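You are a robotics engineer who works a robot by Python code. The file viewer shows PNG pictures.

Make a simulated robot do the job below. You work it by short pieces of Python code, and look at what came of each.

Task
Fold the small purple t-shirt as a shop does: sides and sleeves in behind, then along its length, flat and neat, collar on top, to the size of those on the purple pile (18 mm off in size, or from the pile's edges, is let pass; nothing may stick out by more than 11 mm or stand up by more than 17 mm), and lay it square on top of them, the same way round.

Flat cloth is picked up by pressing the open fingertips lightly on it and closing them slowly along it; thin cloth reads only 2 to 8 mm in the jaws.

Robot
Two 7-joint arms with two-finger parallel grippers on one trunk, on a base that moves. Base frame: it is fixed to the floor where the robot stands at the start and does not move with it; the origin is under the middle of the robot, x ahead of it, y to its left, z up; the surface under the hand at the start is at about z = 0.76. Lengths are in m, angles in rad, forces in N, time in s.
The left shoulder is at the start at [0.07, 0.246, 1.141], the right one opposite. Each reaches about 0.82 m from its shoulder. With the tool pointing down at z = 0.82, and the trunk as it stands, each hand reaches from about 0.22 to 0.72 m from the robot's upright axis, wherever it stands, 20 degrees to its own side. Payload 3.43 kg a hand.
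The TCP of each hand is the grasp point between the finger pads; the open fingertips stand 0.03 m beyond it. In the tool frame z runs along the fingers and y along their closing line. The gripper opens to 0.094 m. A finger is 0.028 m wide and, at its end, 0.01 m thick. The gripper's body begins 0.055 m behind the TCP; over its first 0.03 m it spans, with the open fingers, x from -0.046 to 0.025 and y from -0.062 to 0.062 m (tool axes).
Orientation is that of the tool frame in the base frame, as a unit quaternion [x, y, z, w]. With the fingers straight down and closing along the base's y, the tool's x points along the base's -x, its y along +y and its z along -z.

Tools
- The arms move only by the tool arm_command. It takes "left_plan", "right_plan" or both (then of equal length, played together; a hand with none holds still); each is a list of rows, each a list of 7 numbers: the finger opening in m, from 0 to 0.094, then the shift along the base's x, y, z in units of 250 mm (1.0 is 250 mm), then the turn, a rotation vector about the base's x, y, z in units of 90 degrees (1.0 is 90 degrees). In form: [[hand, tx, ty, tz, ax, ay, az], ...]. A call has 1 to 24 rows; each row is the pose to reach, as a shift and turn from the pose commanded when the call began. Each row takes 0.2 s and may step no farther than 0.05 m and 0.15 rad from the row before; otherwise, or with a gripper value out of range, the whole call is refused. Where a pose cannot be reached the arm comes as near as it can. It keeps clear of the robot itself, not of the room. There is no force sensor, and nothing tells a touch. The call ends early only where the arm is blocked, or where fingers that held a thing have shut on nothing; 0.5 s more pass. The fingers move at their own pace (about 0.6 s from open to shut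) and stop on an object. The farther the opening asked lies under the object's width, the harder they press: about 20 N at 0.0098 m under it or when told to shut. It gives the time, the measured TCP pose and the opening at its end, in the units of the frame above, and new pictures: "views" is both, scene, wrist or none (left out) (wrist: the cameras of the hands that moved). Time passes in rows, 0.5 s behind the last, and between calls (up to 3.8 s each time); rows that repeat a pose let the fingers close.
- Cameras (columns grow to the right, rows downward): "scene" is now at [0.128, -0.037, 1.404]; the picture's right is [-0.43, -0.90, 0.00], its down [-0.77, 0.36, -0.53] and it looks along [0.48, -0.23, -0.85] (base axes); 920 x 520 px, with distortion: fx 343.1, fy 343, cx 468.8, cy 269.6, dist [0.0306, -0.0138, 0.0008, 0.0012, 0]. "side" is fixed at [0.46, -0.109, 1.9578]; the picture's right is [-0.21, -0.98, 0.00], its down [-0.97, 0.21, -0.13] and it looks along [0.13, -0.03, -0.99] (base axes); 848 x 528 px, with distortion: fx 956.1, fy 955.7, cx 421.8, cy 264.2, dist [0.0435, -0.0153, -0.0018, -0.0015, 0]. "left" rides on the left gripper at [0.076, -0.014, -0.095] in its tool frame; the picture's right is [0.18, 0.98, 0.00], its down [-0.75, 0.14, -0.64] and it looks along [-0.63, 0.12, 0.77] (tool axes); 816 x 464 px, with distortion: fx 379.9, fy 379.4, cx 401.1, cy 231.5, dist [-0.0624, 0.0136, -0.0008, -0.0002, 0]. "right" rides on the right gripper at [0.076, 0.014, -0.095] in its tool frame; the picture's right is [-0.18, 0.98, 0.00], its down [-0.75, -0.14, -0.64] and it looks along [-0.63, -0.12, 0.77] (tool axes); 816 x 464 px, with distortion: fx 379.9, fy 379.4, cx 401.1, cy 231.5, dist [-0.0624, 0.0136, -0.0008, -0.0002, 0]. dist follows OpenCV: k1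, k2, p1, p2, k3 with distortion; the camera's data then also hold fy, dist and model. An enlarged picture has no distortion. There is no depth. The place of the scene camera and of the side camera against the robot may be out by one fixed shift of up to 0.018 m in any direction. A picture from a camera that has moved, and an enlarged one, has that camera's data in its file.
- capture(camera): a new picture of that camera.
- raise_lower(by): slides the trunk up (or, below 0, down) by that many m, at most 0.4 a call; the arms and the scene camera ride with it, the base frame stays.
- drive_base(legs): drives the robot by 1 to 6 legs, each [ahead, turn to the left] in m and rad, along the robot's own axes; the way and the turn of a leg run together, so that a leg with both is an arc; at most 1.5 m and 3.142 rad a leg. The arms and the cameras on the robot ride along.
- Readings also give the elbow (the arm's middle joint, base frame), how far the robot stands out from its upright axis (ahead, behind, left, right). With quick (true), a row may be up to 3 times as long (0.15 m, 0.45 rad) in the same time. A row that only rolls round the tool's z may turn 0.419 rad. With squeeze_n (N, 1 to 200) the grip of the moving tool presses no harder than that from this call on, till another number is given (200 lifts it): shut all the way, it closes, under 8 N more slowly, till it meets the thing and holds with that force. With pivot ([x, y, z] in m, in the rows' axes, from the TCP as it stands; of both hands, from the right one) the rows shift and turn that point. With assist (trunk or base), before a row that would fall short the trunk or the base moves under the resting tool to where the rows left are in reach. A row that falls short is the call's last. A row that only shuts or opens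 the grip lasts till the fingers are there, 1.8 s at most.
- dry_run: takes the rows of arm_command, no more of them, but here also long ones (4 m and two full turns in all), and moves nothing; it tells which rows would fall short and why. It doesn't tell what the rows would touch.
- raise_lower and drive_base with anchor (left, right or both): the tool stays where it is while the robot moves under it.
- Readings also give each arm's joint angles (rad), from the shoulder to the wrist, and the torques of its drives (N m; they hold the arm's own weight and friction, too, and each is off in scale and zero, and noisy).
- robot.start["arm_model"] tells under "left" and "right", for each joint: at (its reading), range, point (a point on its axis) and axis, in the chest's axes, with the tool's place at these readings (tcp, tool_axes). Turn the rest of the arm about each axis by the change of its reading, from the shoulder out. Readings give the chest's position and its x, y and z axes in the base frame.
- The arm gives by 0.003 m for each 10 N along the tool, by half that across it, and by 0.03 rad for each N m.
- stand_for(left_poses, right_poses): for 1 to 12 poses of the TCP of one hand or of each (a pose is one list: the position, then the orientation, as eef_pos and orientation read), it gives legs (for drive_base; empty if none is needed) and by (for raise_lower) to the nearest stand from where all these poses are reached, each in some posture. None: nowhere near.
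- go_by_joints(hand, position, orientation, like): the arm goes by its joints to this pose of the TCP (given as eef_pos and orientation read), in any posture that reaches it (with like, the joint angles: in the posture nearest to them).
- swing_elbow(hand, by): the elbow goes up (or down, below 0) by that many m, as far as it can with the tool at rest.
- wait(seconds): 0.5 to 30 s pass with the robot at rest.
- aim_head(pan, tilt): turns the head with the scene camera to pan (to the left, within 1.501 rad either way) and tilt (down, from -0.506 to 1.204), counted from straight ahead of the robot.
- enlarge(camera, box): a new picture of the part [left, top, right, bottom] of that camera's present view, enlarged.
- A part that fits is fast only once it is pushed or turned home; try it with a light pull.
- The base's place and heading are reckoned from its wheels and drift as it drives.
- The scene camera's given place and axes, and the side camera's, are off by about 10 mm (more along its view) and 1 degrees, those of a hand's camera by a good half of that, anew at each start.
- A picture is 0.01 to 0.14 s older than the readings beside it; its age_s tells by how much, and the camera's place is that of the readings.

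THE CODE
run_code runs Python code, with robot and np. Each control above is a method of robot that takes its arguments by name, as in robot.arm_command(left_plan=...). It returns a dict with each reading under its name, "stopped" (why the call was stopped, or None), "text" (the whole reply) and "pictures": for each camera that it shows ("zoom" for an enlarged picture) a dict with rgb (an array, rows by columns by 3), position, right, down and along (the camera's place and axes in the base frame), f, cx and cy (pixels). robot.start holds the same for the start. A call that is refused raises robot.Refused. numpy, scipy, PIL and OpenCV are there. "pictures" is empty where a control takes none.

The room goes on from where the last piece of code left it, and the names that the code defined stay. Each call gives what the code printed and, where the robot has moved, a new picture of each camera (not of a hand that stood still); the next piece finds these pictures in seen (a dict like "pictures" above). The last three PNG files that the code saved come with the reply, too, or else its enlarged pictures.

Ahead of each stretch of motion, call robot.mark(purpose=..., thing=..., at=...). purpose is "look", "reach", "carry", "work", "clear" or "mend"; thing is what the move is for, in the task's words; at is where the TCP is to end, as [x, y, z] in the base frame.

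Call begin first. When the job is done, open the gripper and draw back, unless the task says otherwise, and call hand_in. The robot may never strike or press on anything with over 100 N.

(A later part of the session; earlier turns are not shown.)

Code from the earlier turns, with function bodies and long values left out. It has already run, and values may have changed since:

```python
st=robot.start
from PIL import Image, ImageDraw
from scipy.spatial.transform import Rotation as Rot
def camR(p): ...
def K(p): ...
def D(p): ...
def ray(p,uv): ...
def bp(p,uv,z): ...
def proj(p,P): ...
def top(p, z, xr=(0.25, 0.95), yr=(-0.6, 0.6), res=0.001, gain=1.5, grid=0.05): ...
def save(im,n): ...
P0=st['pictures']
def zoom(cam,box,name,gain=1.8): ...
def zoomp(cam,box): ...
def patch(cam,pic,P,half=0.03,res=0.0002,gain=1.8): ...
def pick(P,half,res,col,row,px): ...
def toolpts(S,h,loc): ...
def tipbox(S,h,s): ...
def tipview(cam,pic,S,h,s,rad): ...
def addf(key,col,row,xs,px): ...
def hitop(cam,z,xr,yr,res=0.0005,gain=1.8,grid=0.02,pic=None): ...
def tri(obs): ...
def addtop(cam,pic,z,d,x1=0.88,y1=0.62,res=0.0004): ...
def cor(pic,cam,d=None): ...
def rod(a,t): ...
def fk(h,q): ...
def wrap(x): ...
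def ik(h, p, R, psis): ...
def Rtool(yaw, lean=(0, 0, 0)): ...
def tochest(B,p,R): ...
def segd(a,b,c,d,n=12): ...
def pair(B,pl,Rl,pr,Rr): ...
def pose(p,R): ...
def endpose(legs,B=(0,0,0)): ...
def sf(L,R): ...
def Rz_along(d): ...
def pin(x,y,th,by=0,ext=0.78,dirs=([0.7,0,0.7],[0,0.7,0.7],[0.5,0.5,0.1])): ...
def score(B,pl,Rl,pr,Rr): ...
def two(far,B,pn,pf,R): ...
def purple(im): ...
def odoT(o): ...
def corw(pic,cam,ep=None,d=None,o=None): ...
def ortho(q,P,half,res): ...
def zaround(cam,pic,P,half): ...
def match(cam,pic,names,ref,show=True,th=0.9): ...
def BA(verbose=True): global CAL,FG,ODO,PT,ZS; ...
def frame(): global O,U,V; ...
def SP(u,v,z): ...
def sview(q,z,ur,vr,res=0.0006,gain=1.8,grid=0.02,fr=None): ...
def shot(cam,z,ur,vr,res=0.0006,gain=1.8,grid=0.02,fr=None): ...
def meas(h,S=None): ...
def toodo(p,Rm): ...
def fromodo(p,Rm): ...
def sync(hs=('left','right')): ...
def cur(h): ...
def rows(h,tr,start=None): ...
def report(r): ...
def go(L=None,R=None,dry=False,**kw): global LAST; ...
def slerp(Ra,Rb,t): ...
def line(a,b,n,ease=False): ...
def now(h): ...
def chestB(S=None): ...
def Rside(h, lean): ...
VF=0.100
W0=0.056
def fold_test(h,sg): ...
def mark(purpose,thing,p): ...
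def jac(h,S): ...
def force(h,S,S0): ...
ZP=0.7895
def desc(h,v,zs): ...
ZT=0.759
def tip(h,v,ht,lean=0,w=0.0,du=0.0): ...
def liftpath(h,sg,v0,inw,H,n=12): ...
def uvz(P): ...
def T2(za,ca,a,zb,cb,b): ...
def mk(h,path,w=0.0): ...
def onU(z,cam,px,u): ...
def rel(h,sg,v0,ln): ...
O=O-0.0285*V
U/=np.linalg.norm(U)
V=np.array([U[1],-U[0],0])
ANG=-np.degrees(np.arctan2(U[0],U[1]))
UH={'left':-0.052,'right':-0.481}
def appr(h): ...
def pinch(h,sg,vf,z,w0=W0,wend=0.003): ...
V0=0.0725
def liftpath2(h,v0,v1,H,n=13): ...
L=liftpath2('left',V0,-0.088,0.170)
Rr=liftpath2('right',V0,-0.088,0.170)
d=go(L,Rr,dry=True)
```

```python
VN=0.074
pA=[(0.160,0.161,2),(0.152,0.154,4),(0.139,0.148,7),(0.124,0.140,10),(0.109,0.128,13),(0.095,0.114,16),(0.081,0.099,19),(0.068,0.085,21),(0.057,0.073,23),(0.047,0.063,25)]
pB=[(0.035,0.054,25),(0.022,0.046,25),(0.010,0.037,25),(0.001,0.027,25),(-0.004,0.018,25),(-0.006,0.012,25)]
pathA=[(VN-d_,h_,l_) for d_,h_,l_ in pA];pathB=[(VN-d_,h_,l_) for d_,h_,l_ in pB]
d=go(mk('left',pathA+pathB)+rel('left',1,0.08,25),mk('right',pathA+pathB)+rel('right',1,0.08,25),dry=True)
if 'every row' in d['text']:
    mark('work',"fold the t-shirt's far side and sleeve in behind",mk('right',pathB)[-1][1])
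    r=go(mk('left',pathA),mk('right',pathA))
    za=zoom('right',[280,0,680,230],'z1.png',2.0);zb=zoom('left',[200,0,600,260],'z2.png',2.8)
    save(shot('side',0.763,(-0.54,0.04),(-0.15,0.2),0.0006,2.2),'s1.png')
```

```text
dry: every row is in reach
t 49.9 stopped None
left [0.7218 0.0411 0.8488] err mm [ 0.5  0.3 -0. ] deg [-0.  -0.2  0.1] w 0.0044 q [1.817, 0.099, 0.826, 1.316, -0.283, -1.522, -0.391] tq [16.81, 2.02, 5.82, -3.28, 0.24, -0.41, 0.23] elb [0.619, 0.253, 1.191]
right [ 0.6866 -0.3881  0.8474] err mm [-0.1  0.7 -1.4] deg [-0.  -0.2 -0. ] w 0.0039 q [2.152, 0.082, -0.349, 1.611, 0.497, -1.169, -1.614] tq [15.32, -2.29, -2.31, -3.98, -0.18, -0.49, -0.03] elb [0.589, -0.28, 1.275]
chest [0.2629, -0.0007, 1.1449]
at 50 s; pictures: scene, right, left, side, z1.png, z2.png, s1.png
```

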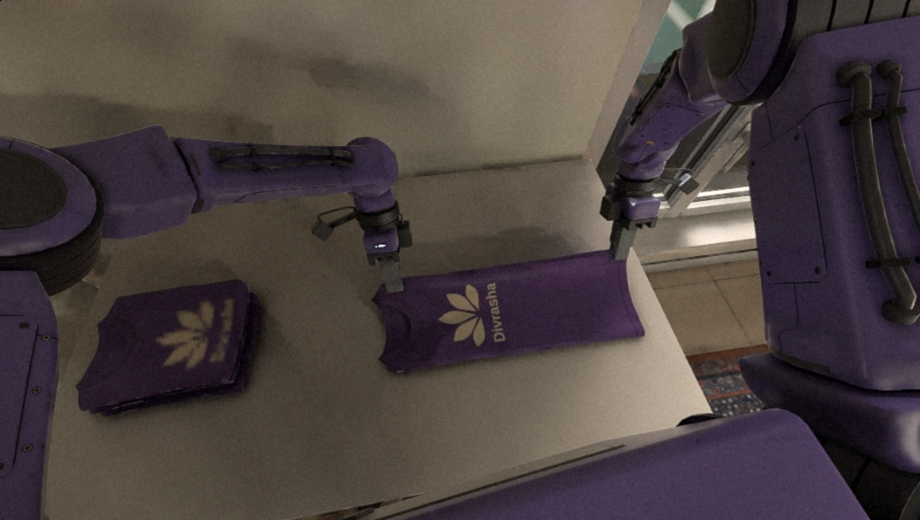

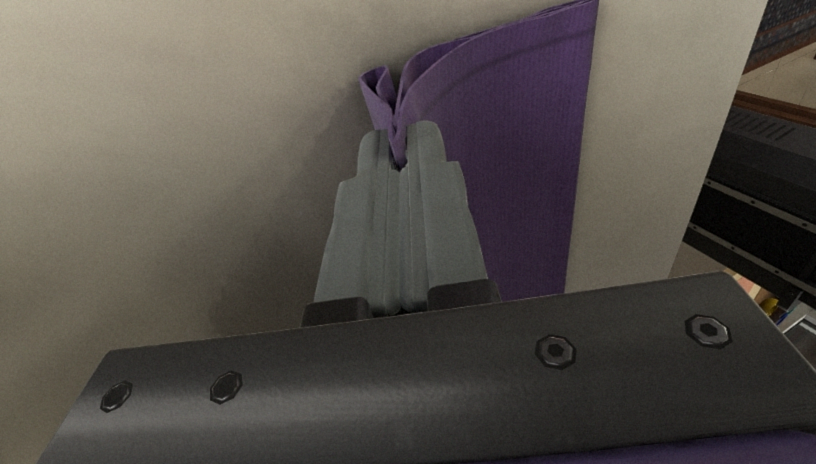

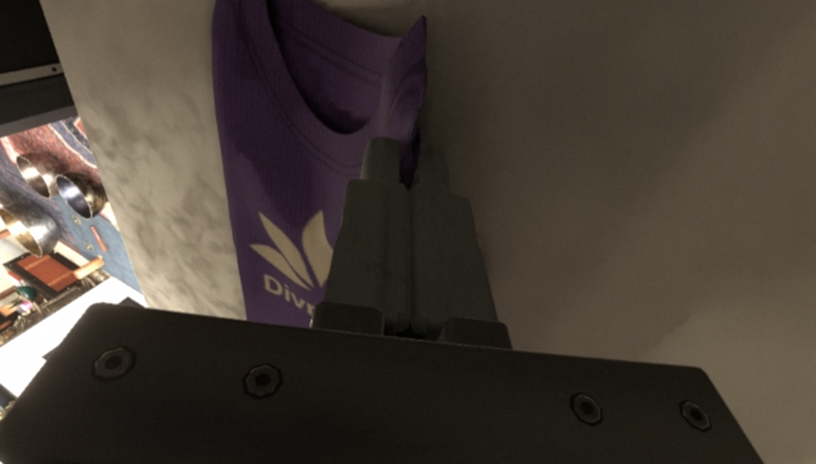

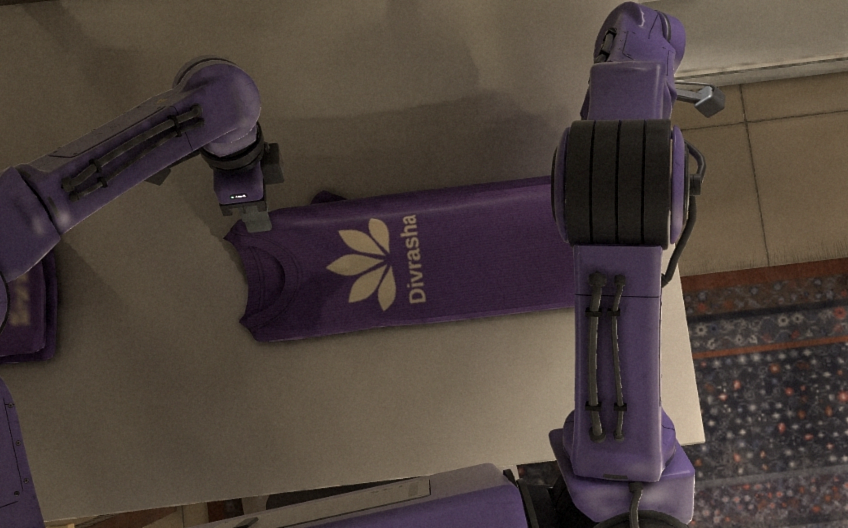

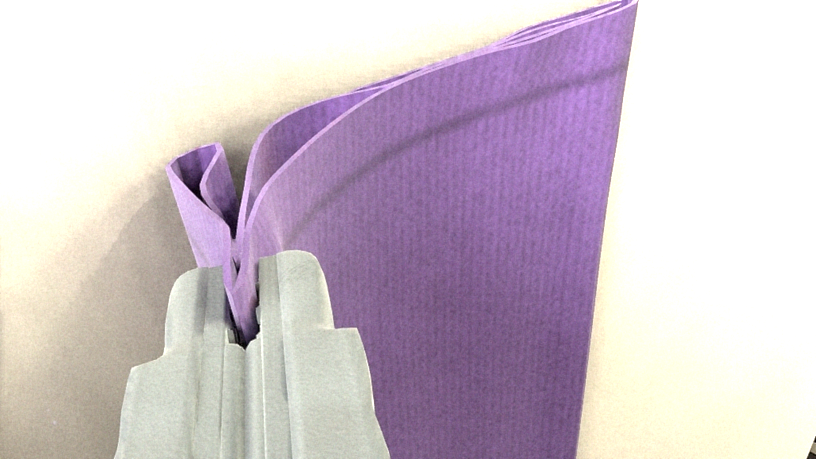

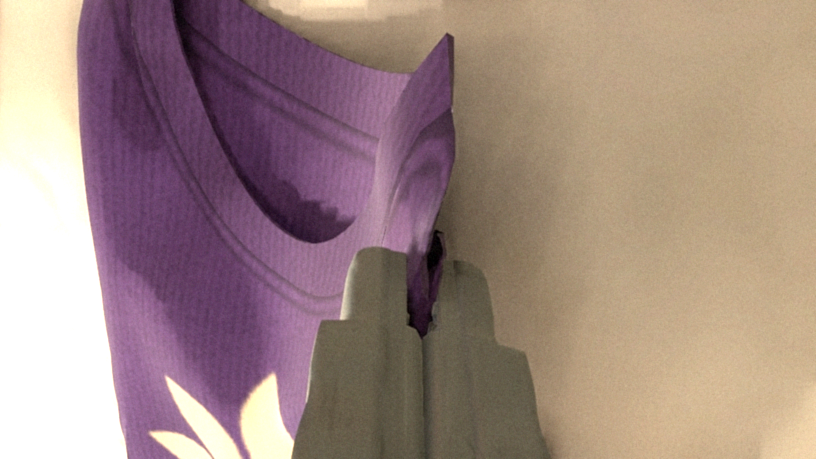

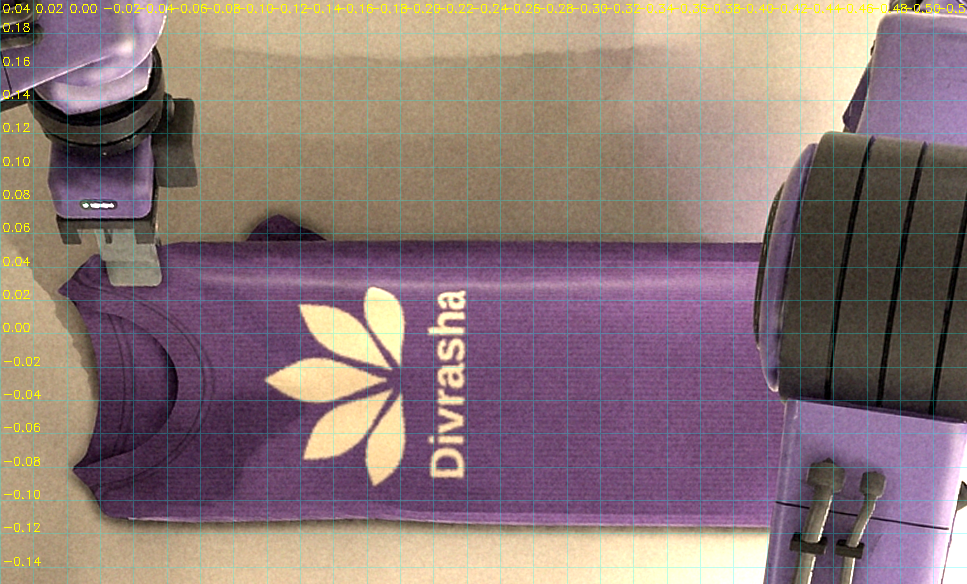

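```python
print('side edge',onU(za,'right',(218,145),-0.4995),onU(za,'right',(168,166),-0.4995),'flap1',onU(za,'right',(355,90),-0.4995))
r=go(mk('left',pathB),mk('right',pathB))
za=zoom('right',[330,0,730,230],'z1.png',2.0)
save(shot('side',0.768,(-0.54,0.04),(-0.15,0.2),0.0006,2.2),'s1.png')
save(shot('scene',0.768,(-0.54,0.04),(-0.15,0.2),0.0006,2.2),'s2.png')
```

```text
side edge [-0.4995  0.008   0.0086] [-0.4995  0.0215  0.0106] flap1 [-0.4995 -0.0315  0.0042]
t 51.6 stopped None
left [0.7743 0.0365 0.7982] err mm [ 0.2 -0.1  0.4] deg [-0.  -0.2  0.1] w 0.0044 q [1.588, -0.054, 0.801, 0.859, -0.229, -1.66, -0.506] tq [18.0, 1.06, 4.14, -3.65, -0.01, -0.22, 0.21] elb [0.621, 0.209, 1.124]
right [ 0.7395 -0.3927  0.7967] err mm [ 0.   0.3 -1.1] deg [-0.  -0.2 -0. ] w 0.0039 q [1.901, 0.138, -0.29, 1.255, 0.525, -1.286, -1.517] tq [16.06, -0.7, -1.74, -4.72, -0.1, -0.41, 0.03] elb [0.613, -0.295, 1.206]
chest [0.2628, -0.0007, 1.145]
at 52 s; pictures: scene, right, left, side, z1.png, s1.png, s2.png
```

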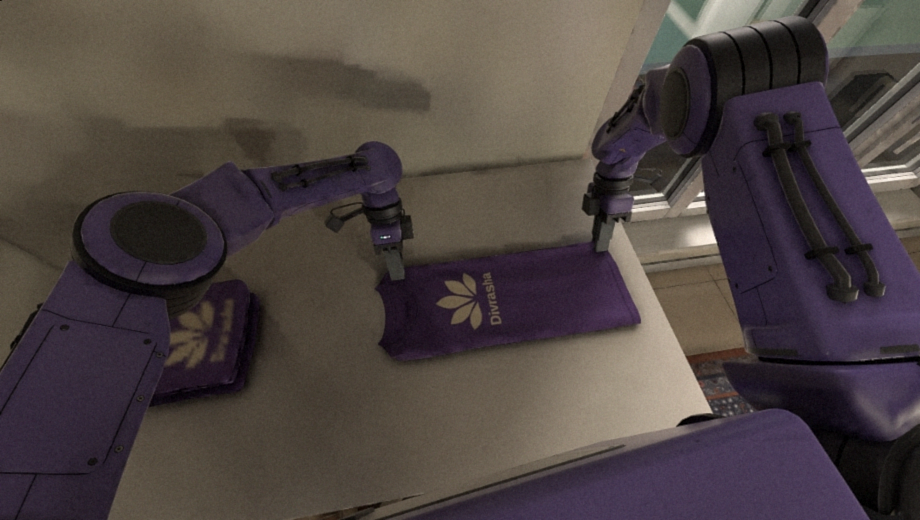

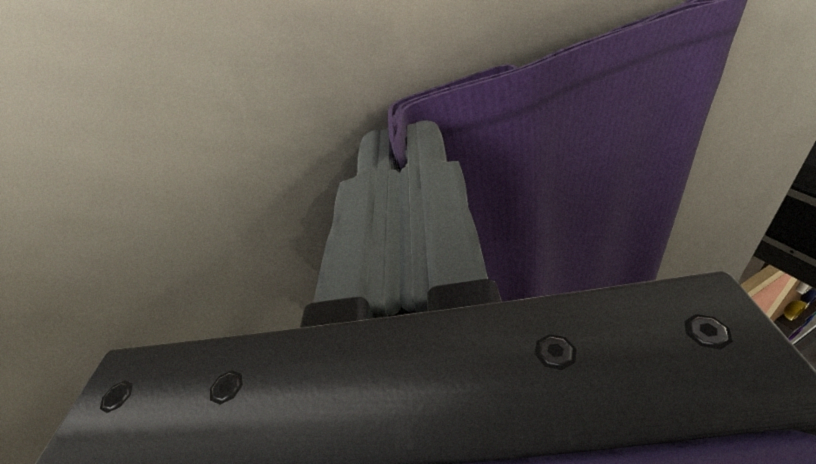

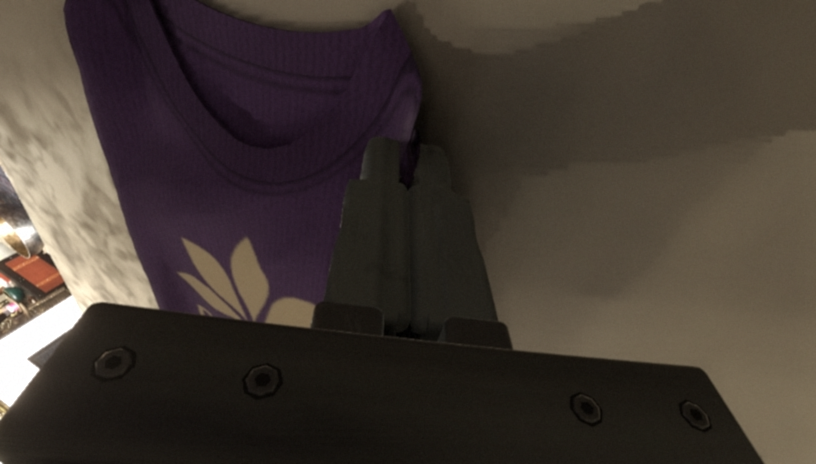

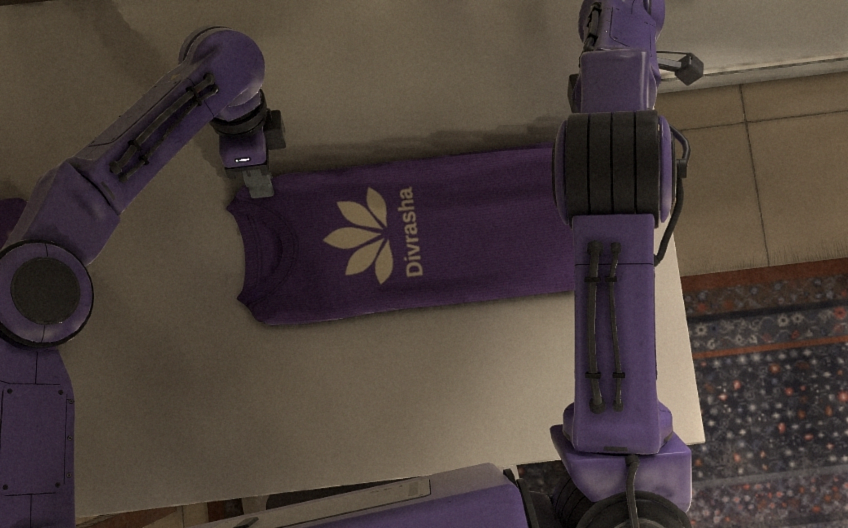

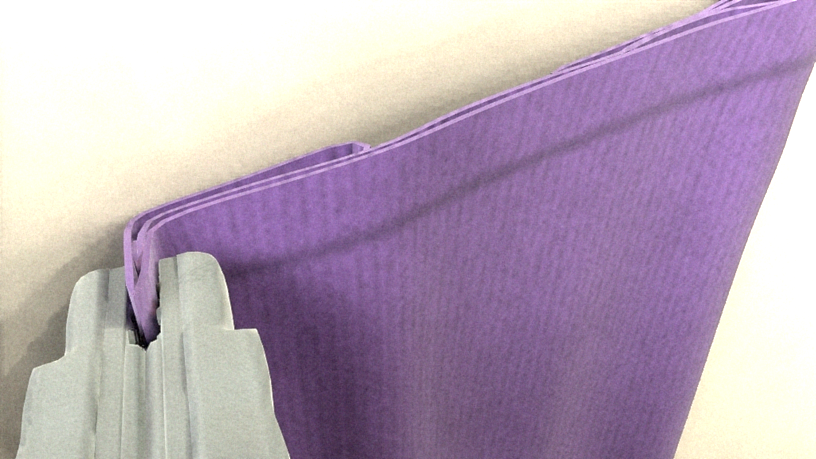

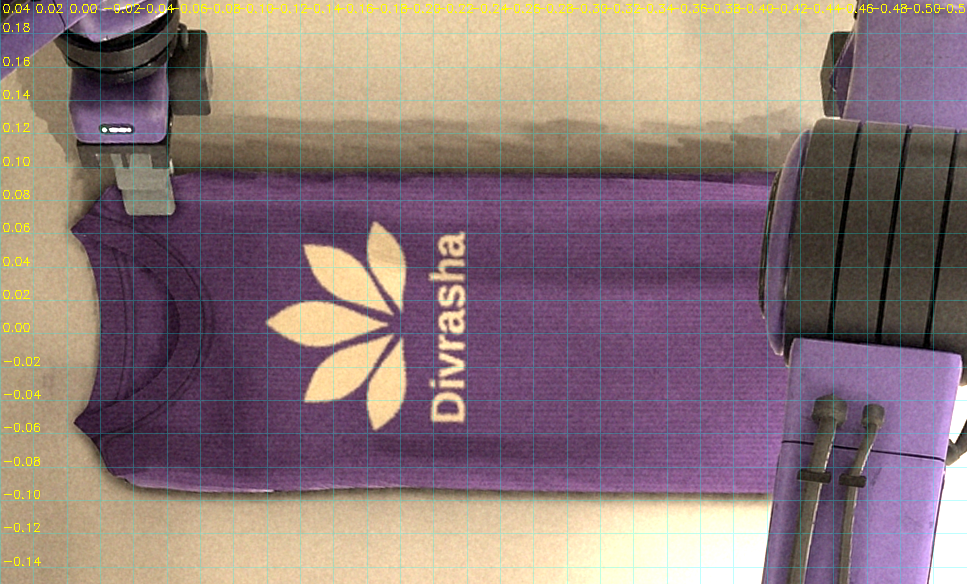

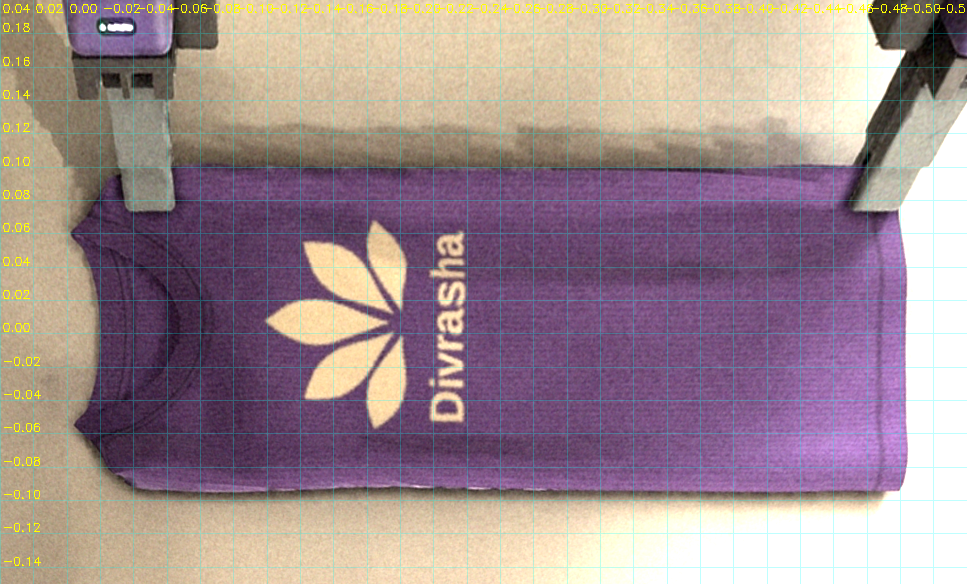

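```python
L=rel('left',1,0.08,25);Rr=rel('right',1,0.08,25)
mark('clear',"the t-shirt's far fold",Rr[-1][1])
r=go(L,Rr)
za=zoom('right',[330,0,730,230],'z1.png',2.0)
save(shot('side',0.768,(-0.54,0.04),(-0.15,0.15),0.0006,2.2),'s1.png')
save(shot('scene',0.768,(-0.54,0.04),(-0.15,0.15),0.0006,2.2),'s2.png')
```

```text
t 53.8 stopped None
left [0.7569 0.038  0.8784] err mm [ 0.2  0.  -0.2] deg [0.  0.2 0.1] w 0.0556 q [2.063, 0.113, 0.744, 1.588, -0.661, -1.054, -0.332] tq [15.71, 3.76, 5.87, -4.1, -0.02, -0.17, 0.2] elb [0.598, 0.259, 1.258]
right [ 0.7227 -0.3915  0.8774] err mm [ 0.7  0.1 -1.2] deg [ 0.  0. -0.] w 0.0564 q [2.391, 0.119, -0.342, 1.85, 0.449, -0.653, -1.89] tq [13.22, -3.38, -1.4, -4.52, 0.01, -0.14, 0.03] elb [0.549, -0.291, 1.33]
chest [0.2632, -0.0008, 1.145]
at 54 s; pictures: scene, right, left, side, z1.png, s1.png, s2.png
```

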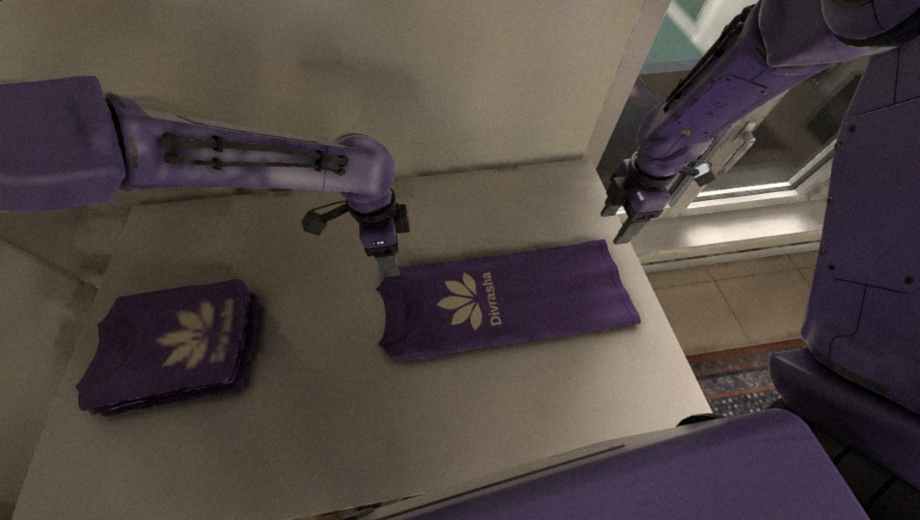

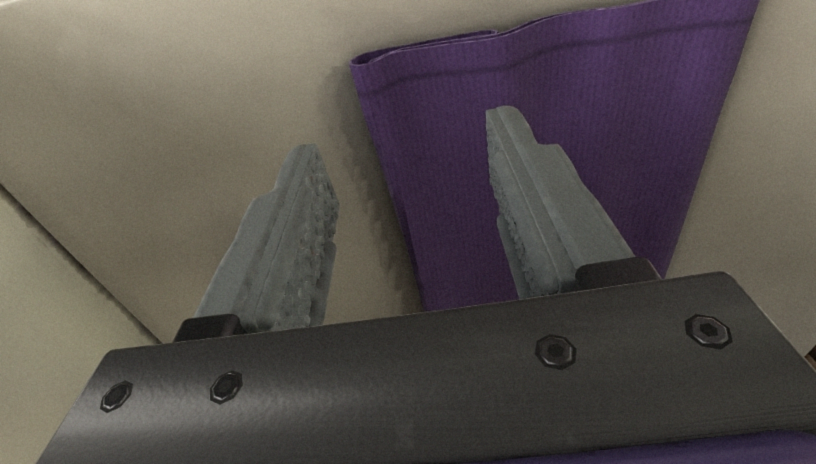

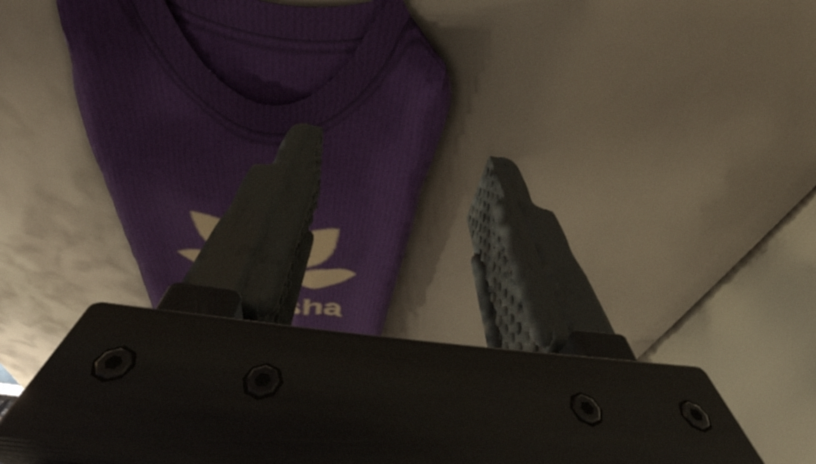

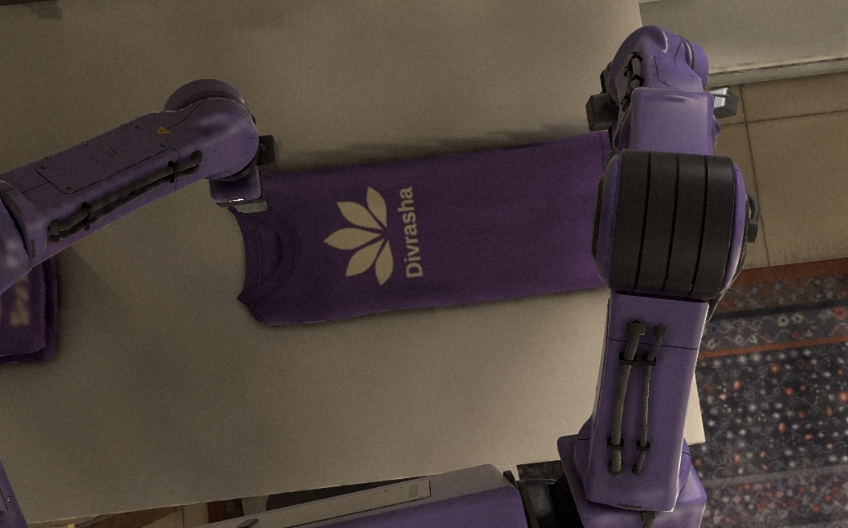

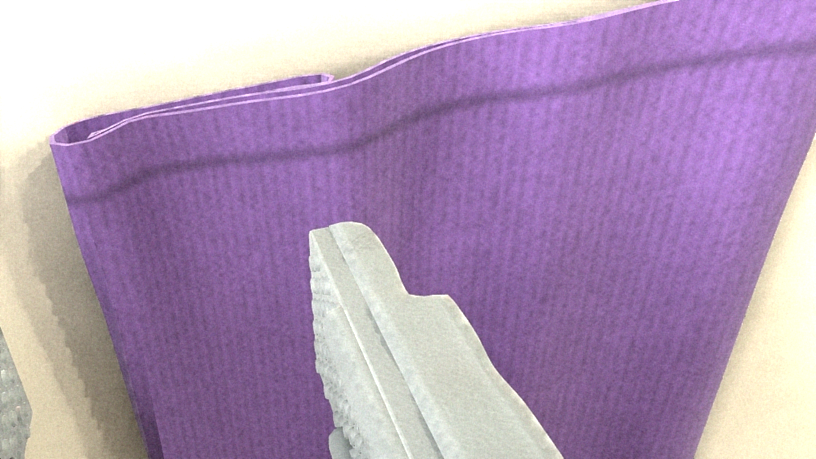

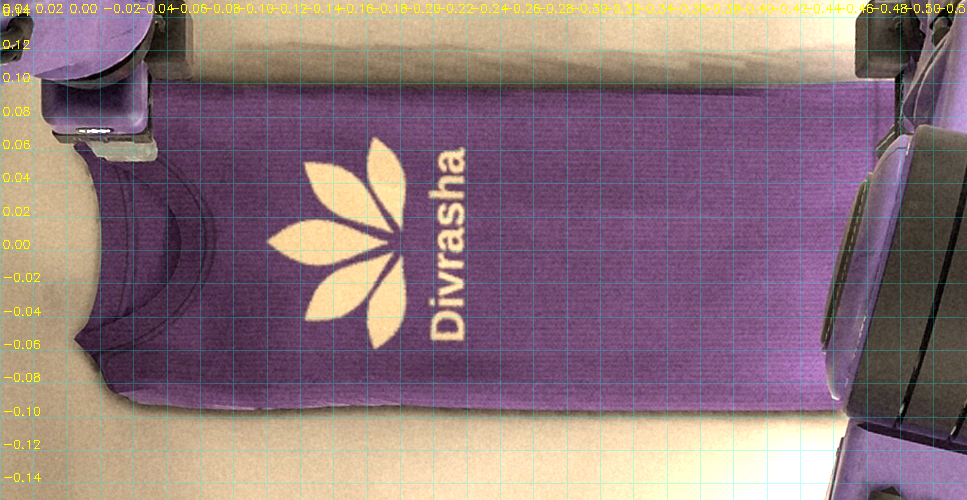

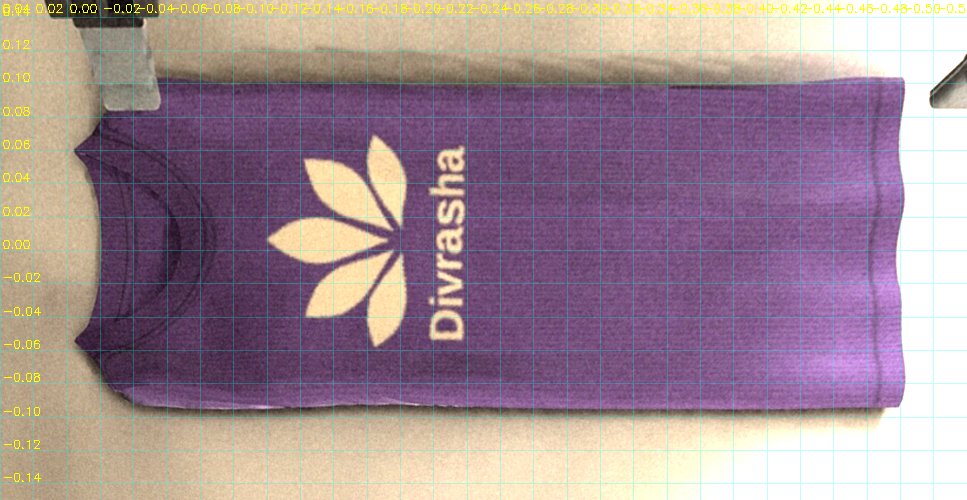

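```python
import os,glob
fs=sorted(glob.glob('*_left.png')+glob.glob('*_right.png'));print(fs)
im=Image.open(fs[-1]);print(im.info)
```

```text
['p_left.png', 't_left.png']
{}
at 54 s; pictures: none, as the robot has not moved
```

```python
def fakecam(h,p,R):
    p0=P0[h];R00=Rot.from_quat(st[h+'_orientation']).as_matrix();q=dict(cor(p0,h));M=R@R00.T
    q['position']=p+M@(q['position']-st[h+'_eef_pos'])
    for k in('right','down','along'): q[k]=M@q[k]
    return q
qr=fakecam('right',np.array([0.5598,-0.3781,0.9571]),Rside('right',0));ql=fakecam('left',np.array([0.5939,0.0517,0.9583]),Rside('left',0))
dr=ray(qr,(690,240))[0];dl=ray(ql,(60,128))[0];dr2=ray(qr,(750,112))[0]
for x in np.arange(0.0,0.3,0.03):
    print(round(x-0.261,3),[round(q['position'][1]+(x-q['position'][0])/d[0]*d[1],3) for q,d in((qr,dr),(ql,dl),(qr,dr2))])
UF=-0.2585;VH={'left':-0.078,'right':0.081};W3=0.06
def Rmid(lean=0,yaw=None,out=0):
    y=ANG if yaw is None else yaw;Vv=rod([0,0,1],np.radians(y))@[1.,0,0];Uu=rod([0,0,1],np.radians(y))@[0,1.,0]
    return rod(Vv,np.radians(lean))@rod(Uu,np.radians(out))@Rtool(y)
def tip3(h,u,ht,lean=0,w=W3):
    R=Rmid(lean);return (w,SP(u,VH[h],ZT+ht)-0.0296*R[:,2],R)
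print(Rmid(30)[:,2])
T={h:[tip3(h,UF,0.06),tip3(h,UF,0.004),tip3(h,UF+0.12,0.13),tip3(h,UF+0.24,0.26),tip3(h,UF+0.30,0.32)] for h in VH}
go(T['left'],T['right'],dry=True);go(T['left'],None,dry=True);go(None,T['right'],dry=True);
```

```text
-0.261 [np.float64(0.368), np.float64(-0.214), np.float64(-0.015)]
-0.231 [np.float64(0.323), np.float64(-0.197), np.float64(-0.039)]
-0.201 [np.float64(0.278), np.float64(-0.179), np.float64(-0.062)]
-0.171 [np.float64(0.233), np.float64(-0.162), np.float64(-0.086)]
-0.141 [np.float64(0.189), np.float64(-0.145), np.float64(-0.11)]
-0.111 [np.float64(0.144), np.float64(-0.128), np.float64(-0.134)]
-0.081 [np.float64(0.099), np.float64(-0.111), np.float64(-0.157)]
-0.051 [np.float64(0.054), np.float64(-0.094), np.float64(-0.181)]
-0.021 [np.float64(0.009), np.float64(-0.076), np.float64(-0.205)]
0.009 [np.float64(-0.036), np.float64(-0.059), np.float64(-0.229)]
[ 0.04015734  0.49838478 -0.8660254 ]
dry: every row is in reach
dry: every row is in reach
dry: right hand would fall short: row 3, 4, 5 (row 3: the arm would meet the robot's body; short by 0.01 m and 0.0 rad; no clear posture reaches the last pose from here; it does with the base 0.2 m ahead and 0.0 to the left; with assist the robot looks for a place from which the rows are in reach)
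at 54 s; pictures: scene, side
```

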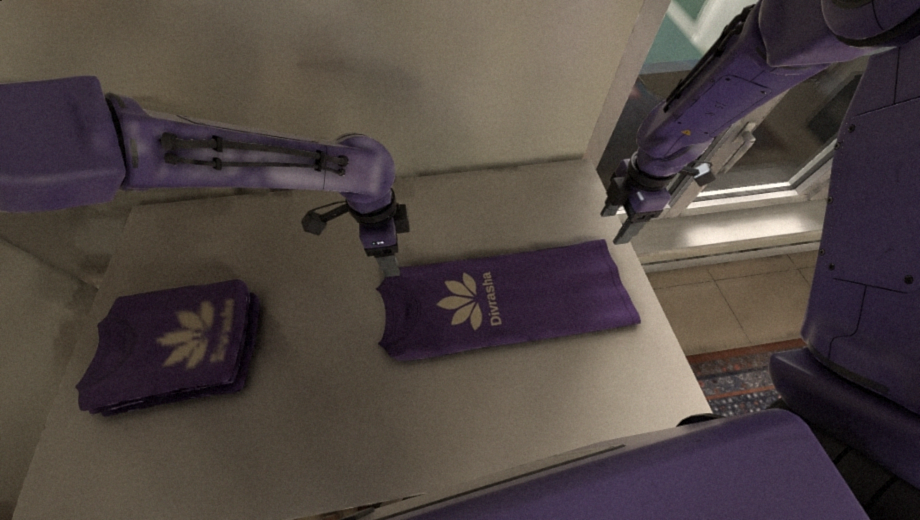

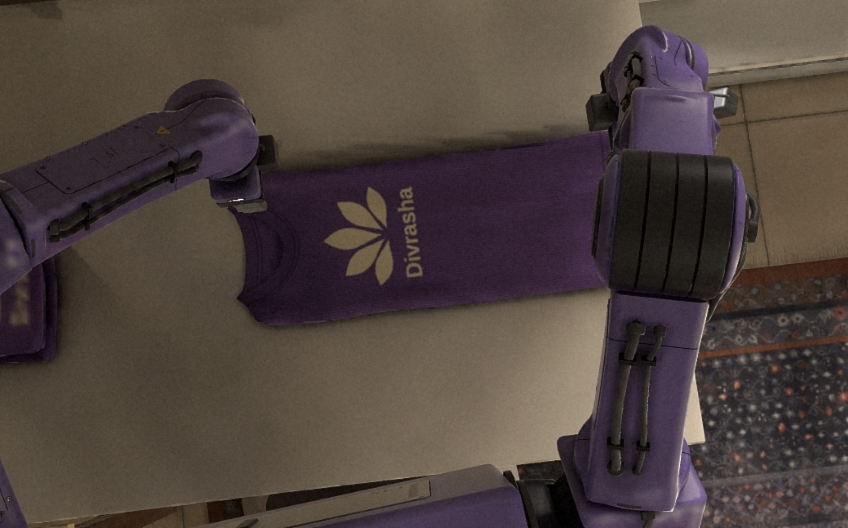

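```python
save(shot('scene',0.817,(0.28,0.58),(0.57,0.85),0.0004,2.4,fr=(np.zeros(3),np.array([0,1.,0]),np.array([1.,0,0]))),'p_scene.png')
PA=-3.2
PU=rod([0,0,1],np.radians(PA))@[0,1.,0];PV=rod([0,0,1],np.radians(PA))@[1.,0,0];PO=np.array([0.7075,0.309,0])  # middle of the fold end
ZPILE=0.82
def tipP(h,s,ht,lean,w=0.0,out=0):
    R=Rmid(lean,PA,out);return (w,PO+s*PU+(VH[h]-0.0015)*PV+[0,0,ZPILE+ht]-0.0296*R[:,2],R)
def viaBase(Bn,tr):
    B=chestB();Rn=rod([0,0,1],np.radians(Bn[2]));Rc=rod([0,0,1],np.radians(B[2]));M=Rc@Rn.T
    return [(w,M@(p-[Bn[0],Bn[1],0])+[B[0],B[1],0],M@R) for w,p,R in tr]
lay=[(0.235,0.25,25),(0.215,0.22,30),(0.15,0.19,40),(0.08,0.12,48),(0.025,0.02,55),(-0.04,0.05,50)]
for Bn in[(0.261,0,45),(0.30,0.035,40),(0.315,0.045,40),(0.326,0.055,40),(0.33,0.05,35),(0.32,0.06,45),(0.335,0.045,30)]:
    tr={h:T[h]+viaBase(Bn,[tipP(h,*a) for a in lay]) for h in VH}
    print(Bn,[pair((*Bn,1.145),*tipP('left',*a)[1:],*tipP('right',*a)[1:])[:2] for a in lay[:2]]);go(tr['left'],tr['right'],dry=True)
```

```text
(0.261, 0, 45) [(np.float64(0.566), np.float64(0.663)), (np.float64(0.542), np.float64(0.623))]
dry: left hand would fall short: row 6 (row 6: the arm would meet the other arm; short by 0.051 m and 0.14 rad; another posture of the arm reaches the last pose; with assist the robot looks for a place from which the rows are in reach)
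right hand would fall short: row 6 (row 6: the arm is stretched; short by 0.1 m and 0.314 rad; another posture of the arm reaches the last pose; with assist the robot looks for a place from which the rows are in reach)
(0.3, 0.035, 40) [(np.float64(0.496), np.float64(0.636)), (np.float64(0.472), np.float64(0.596))]
dry: right hand would fall short: row 6 (row 6: the arm is stretched; short by 0.029 m and 0.105 rad; another posture of the arm reaches the last pose; with assist the robot looks for a place from which the rows are in reach)
(0.315, 0.045, 40) [(np.float64(0.479), np.float64(0.621)), (np.float64(0.455), np.float64(0.581))]
dry: every row is in reach
(0.326, 0.055, 40) [(np.float64(0.465), np.float64(0.608)), (np.float64(0.442), np.float64(0.567))]
dry: every row is in reach
(0.33, 0.05, 35) [(np.float64(0.442), np.float64(0.632)), (np.float64(0.418), np.float64(0.591))]
dry: right hand would fall short: row 6 (row 6: the arm would meet the robot's body; short by 0.022 m and 0.105 rad; another posture of the arm reaches the last pose; with assist the robot looks for a place from which the rows are in reach)
(0.32, 0.06, 45) [(np.float64(0.49), np.float64(0.584)), (np.float64(0.468), np.float64(0.543))]
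dry: every row is in reach
(0.335, 0.045, 30) [(np.float64(0.419), np.float64(0.655)), (np.float64(0.393), np.float64(0.615))]
dry: left hand would fall short: row 6, 7 (row 6: the arm would meet the other arm; short by 0.041 m and 0.14 rad; another posture of the arm reaches the last pose; with assist the robot looks for a place from which the rows are in reach)
right hand would fall short: row 6, 7 (row 6: the arm would meet the robot's body; short by 0.088 m and 0.419 rad; another posture of the arm reaches the last pose; with assist the robot looks for a place from which the rows are in reach)
at 54 s; pictures: scene, side, p_scene.png
```

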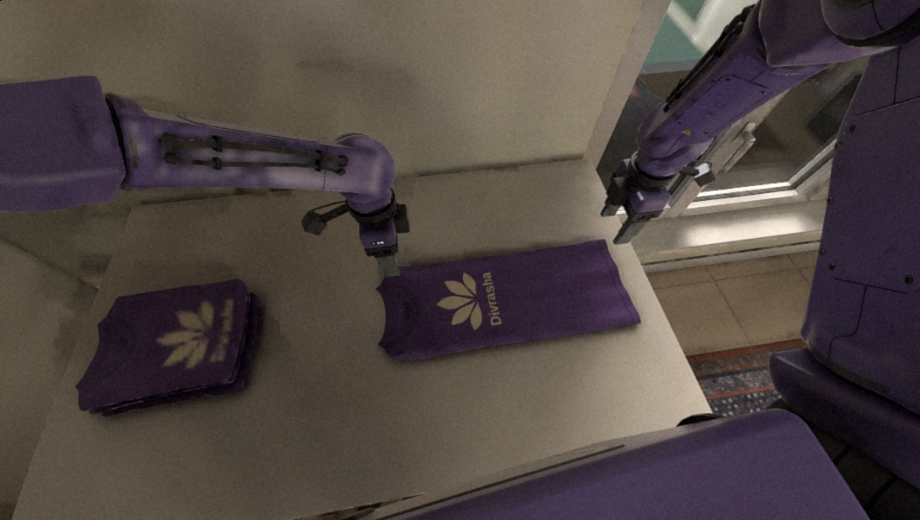

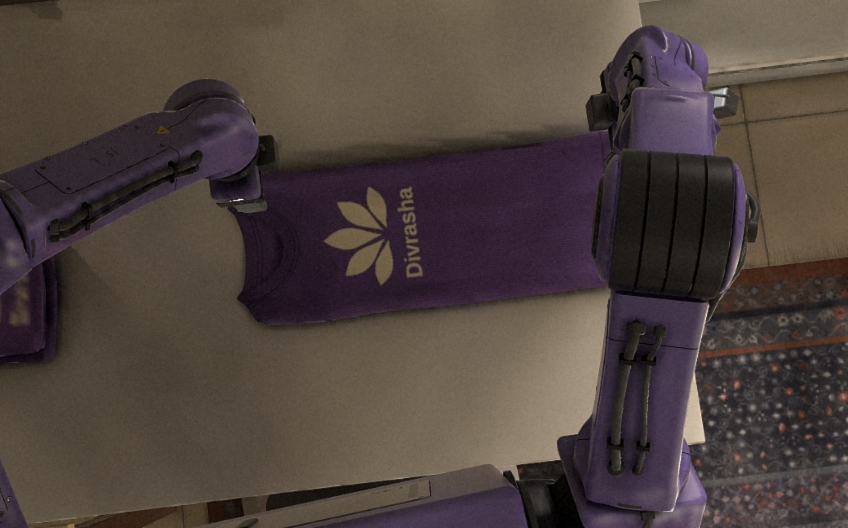

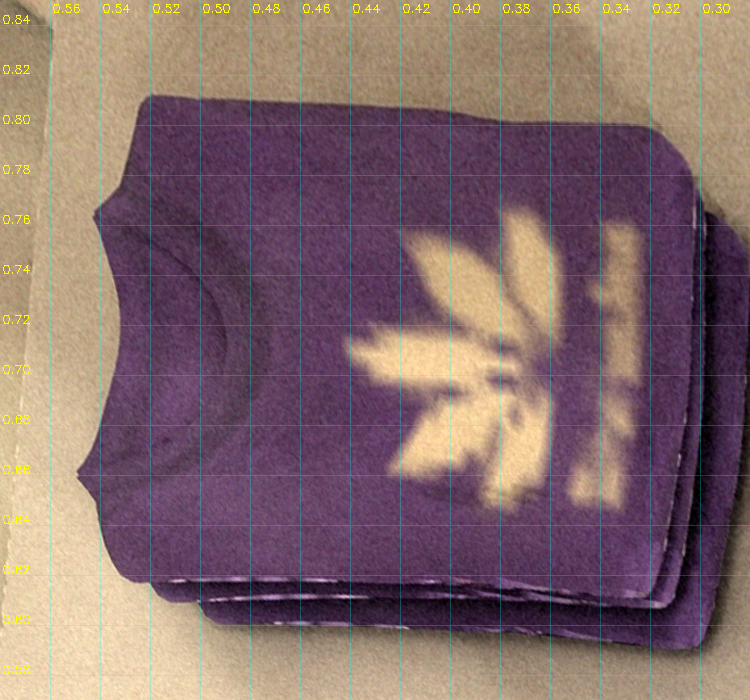

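```python
def appr3(h,n=15):
    a=now(h);b=tip3(h,UF,0.035);out=[]
    for i in range(1,n+1):
        t=i/n;e=0.5*t+0.5*(3*t*t-2*t**3)
        ev=min(1,e*1.25) if h=='left' else e;ev=ev if h=='right' else 1-(1-e)**1.5
        d=b[1]-a[1];p=a[1]+(d@V)*V*ev+(d@U)*U*e+[0,0,d[2]*e**2.2]
        out.append((a[0]+(W3-a[0])*(i>=3),p,slerp(a[2],b[2],min(1,e*1.05))))
    return out
L=appr3('left');Rr=appr3('right')
d=go(L,Rr,dry=True)
if 'every row' in d['text']:
    mark('reach',"the t-shirt's middle, at both edges",tip3('right',UF,0.004)[1])
    r=go(L,Rr);HOV=r
```

```text
dry: every row is in reach
t 58.4 stopped None
left [ 0.5878 -0.1566  0.8241] err mm [ 0.4 -0.   0.5] deg [0.3 0.1 0. ] w 0.0596 q [1.541, -0.216, 1.22, 1.504, -1.154, -1.459, 2.063] tq [12.21, 0.88, 8.06, 0.28, -0.13, 0.04, 0.2] elb [0.609, 0.157, 1.122]
right [ 0.746  -0.1683  0.822 ] err mm [ 0.1  1.  -1.6] deg [0.  0.2 0. ] w 0.0604 q [2.244, -0.325, -0.012, 1.768, 0.6, -0.578, 0.075] tq [14.25, 3.35, -1.53, -3.78, -0.01, -0.01, -0.06] elb [0.566, -0.154, 1.289]
chest [0.2629, -0.0005, 1.1457]
at 58 s; pictures: scene, right, left, side
```

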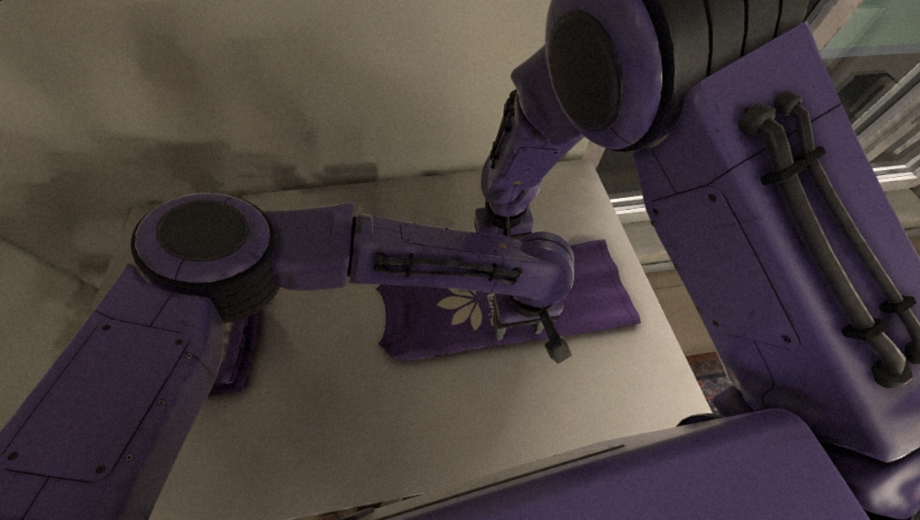

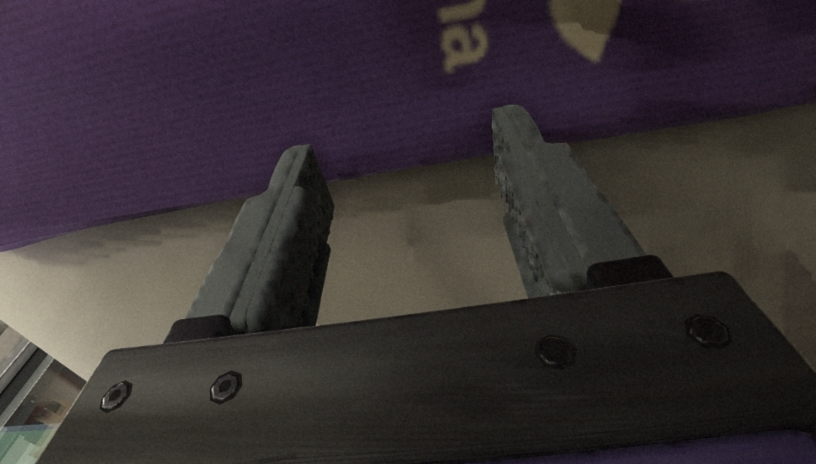

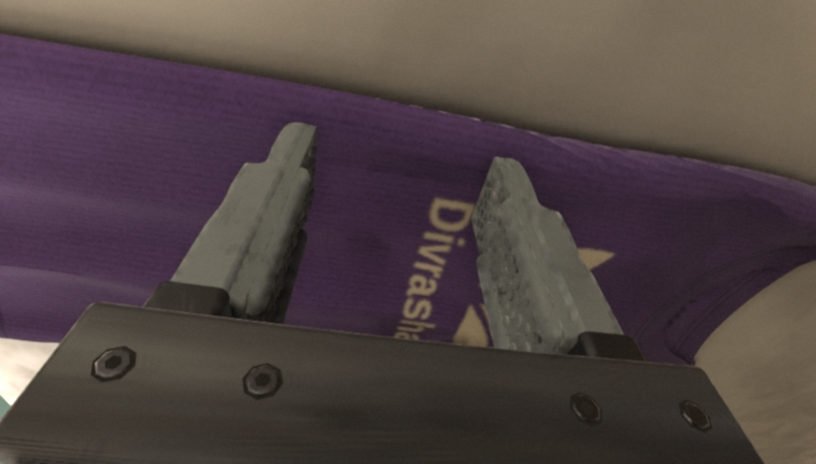

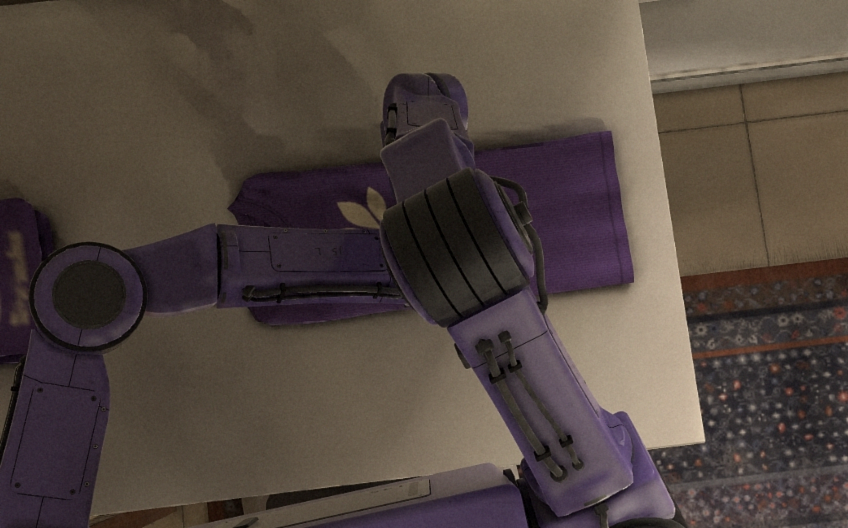

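```python
ql=corw(seen['left'],'left');qr=corw(seen['right'],'right')
print('near edge',uvz(bp(ql,[(400,104),(200,61)],0.768)),'far edge',uvz(bp(qr,[(410,168),(650,131),(150,213)],0.768)))
print('text',uvz(bp(ql,[(428,203)],0.768)),uvz(bp(qr,[(446,72)],0.768)))
save(shot('side',0.768,(-0.54,0.04),(-0.15,0.15),0.0006,2.2),'s1.png')
T={h:[tip3(h,UF,0.004),tip3(h,UF+0.06,0.07),tip3(h,UF+0.12,0.13),tip3(h,UF+0.24,0.26),tip3(h,UF+0.30,0.32)] for h in VH}
for Bn in[(0.326,0.055,40),(0.325,0.06,43),(0.32,0.06,45)]:
    tr={h:T[h]+viaBase(Bn,[tipP(h,*a) for a in lay]) for h in VH}
    go(tr['left'],tr['right'],dry=True)
```

```text
near edge [[-0.2615 -0.0936  0.009 ]
 [-0.3358 -0.0969  0.009 ]] far edge [[-0.2584  0.0976  0.009 ]
 [-0.1579  0.0994  0.009 ]
 [-0.3856  0.0962  0.009 ]]
text [[-0.2404 -0.0502  0.009 ]] [[-0.238   0.0603  0.009 ]]
dry: every row is in reach
dry: every row is in reach
dry: every row is in reach
at 58 s; pictures: scene, side, s1.png
```

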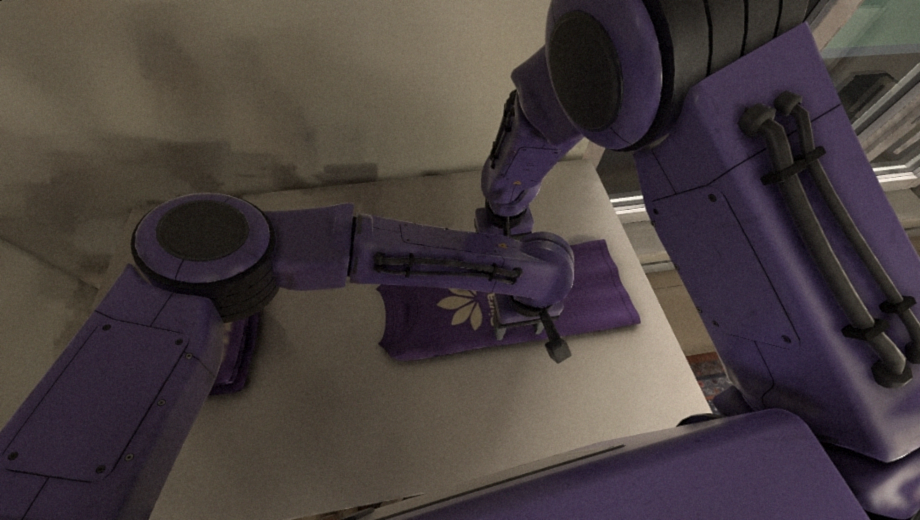

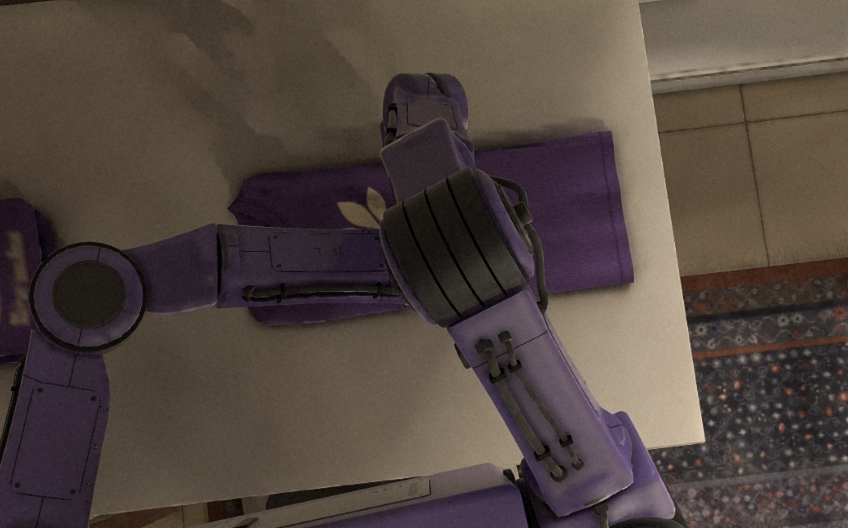

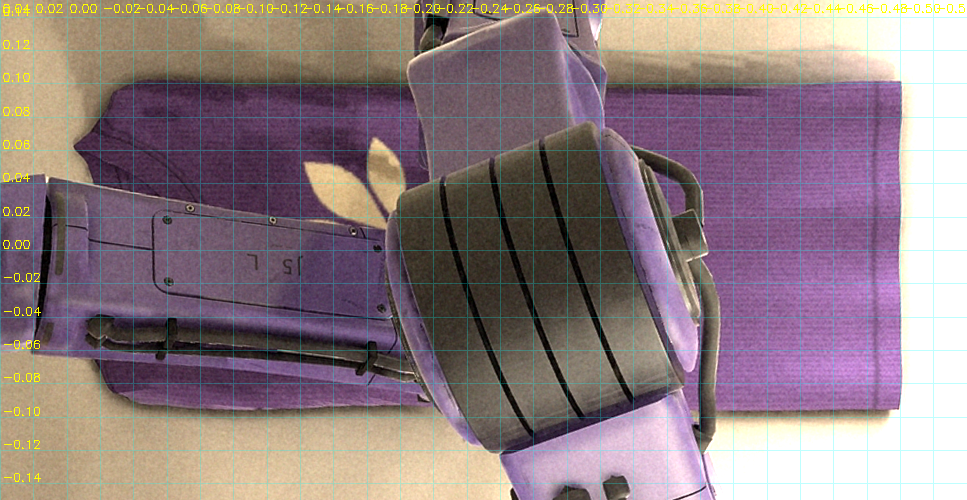

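```python
def at3(h,z,w=W3,u=UF): return (w,SP(u,VH[h],z),Rmid(0))
zs=[0.812,0.803,0.797,0.7935,0.7915]
r=go([at3('left',z) for z in zs],[at3('right',z+0.0005) for z in zs])
for h in('left','right'): print(h,force(h,r,HOV))
```

```text
t 59.8 stopped None
left [ 0.5872 -0.1567  0.7948] err mm [-0.2 -0.1  3.3] deg [ 0.2 -0.  -0.1] w 0.0597 q [1.484, -0.236, 1.173, 1.456, -1.211, -1.408, 2.035] tq [10.04, 0.0, 5.38, 0.02, -0.12, 0.07, 0.2] elb [0.606, 0.152, 1.106]
right [ 0.746  -0.1693  0.794 ] err mm [0.1 0.  2. ] deg [0.  0.1 0.1] w 0.0604 q [2.152, -0.265, 0.014, 1.721, 0.447, -0.504, 0.147] tq [11.43, 2.29, -0.47, -2.56, -0.02, -0.04, 0.01] elb [0.583, -0.17, 1.27]
chest [0.2616, -0.0, 1.1463]
left [-0.4  3.6 10.5]
right [ 1.  -1.6  6. ]
at 60 s; pictures: scene, right, left, side
```

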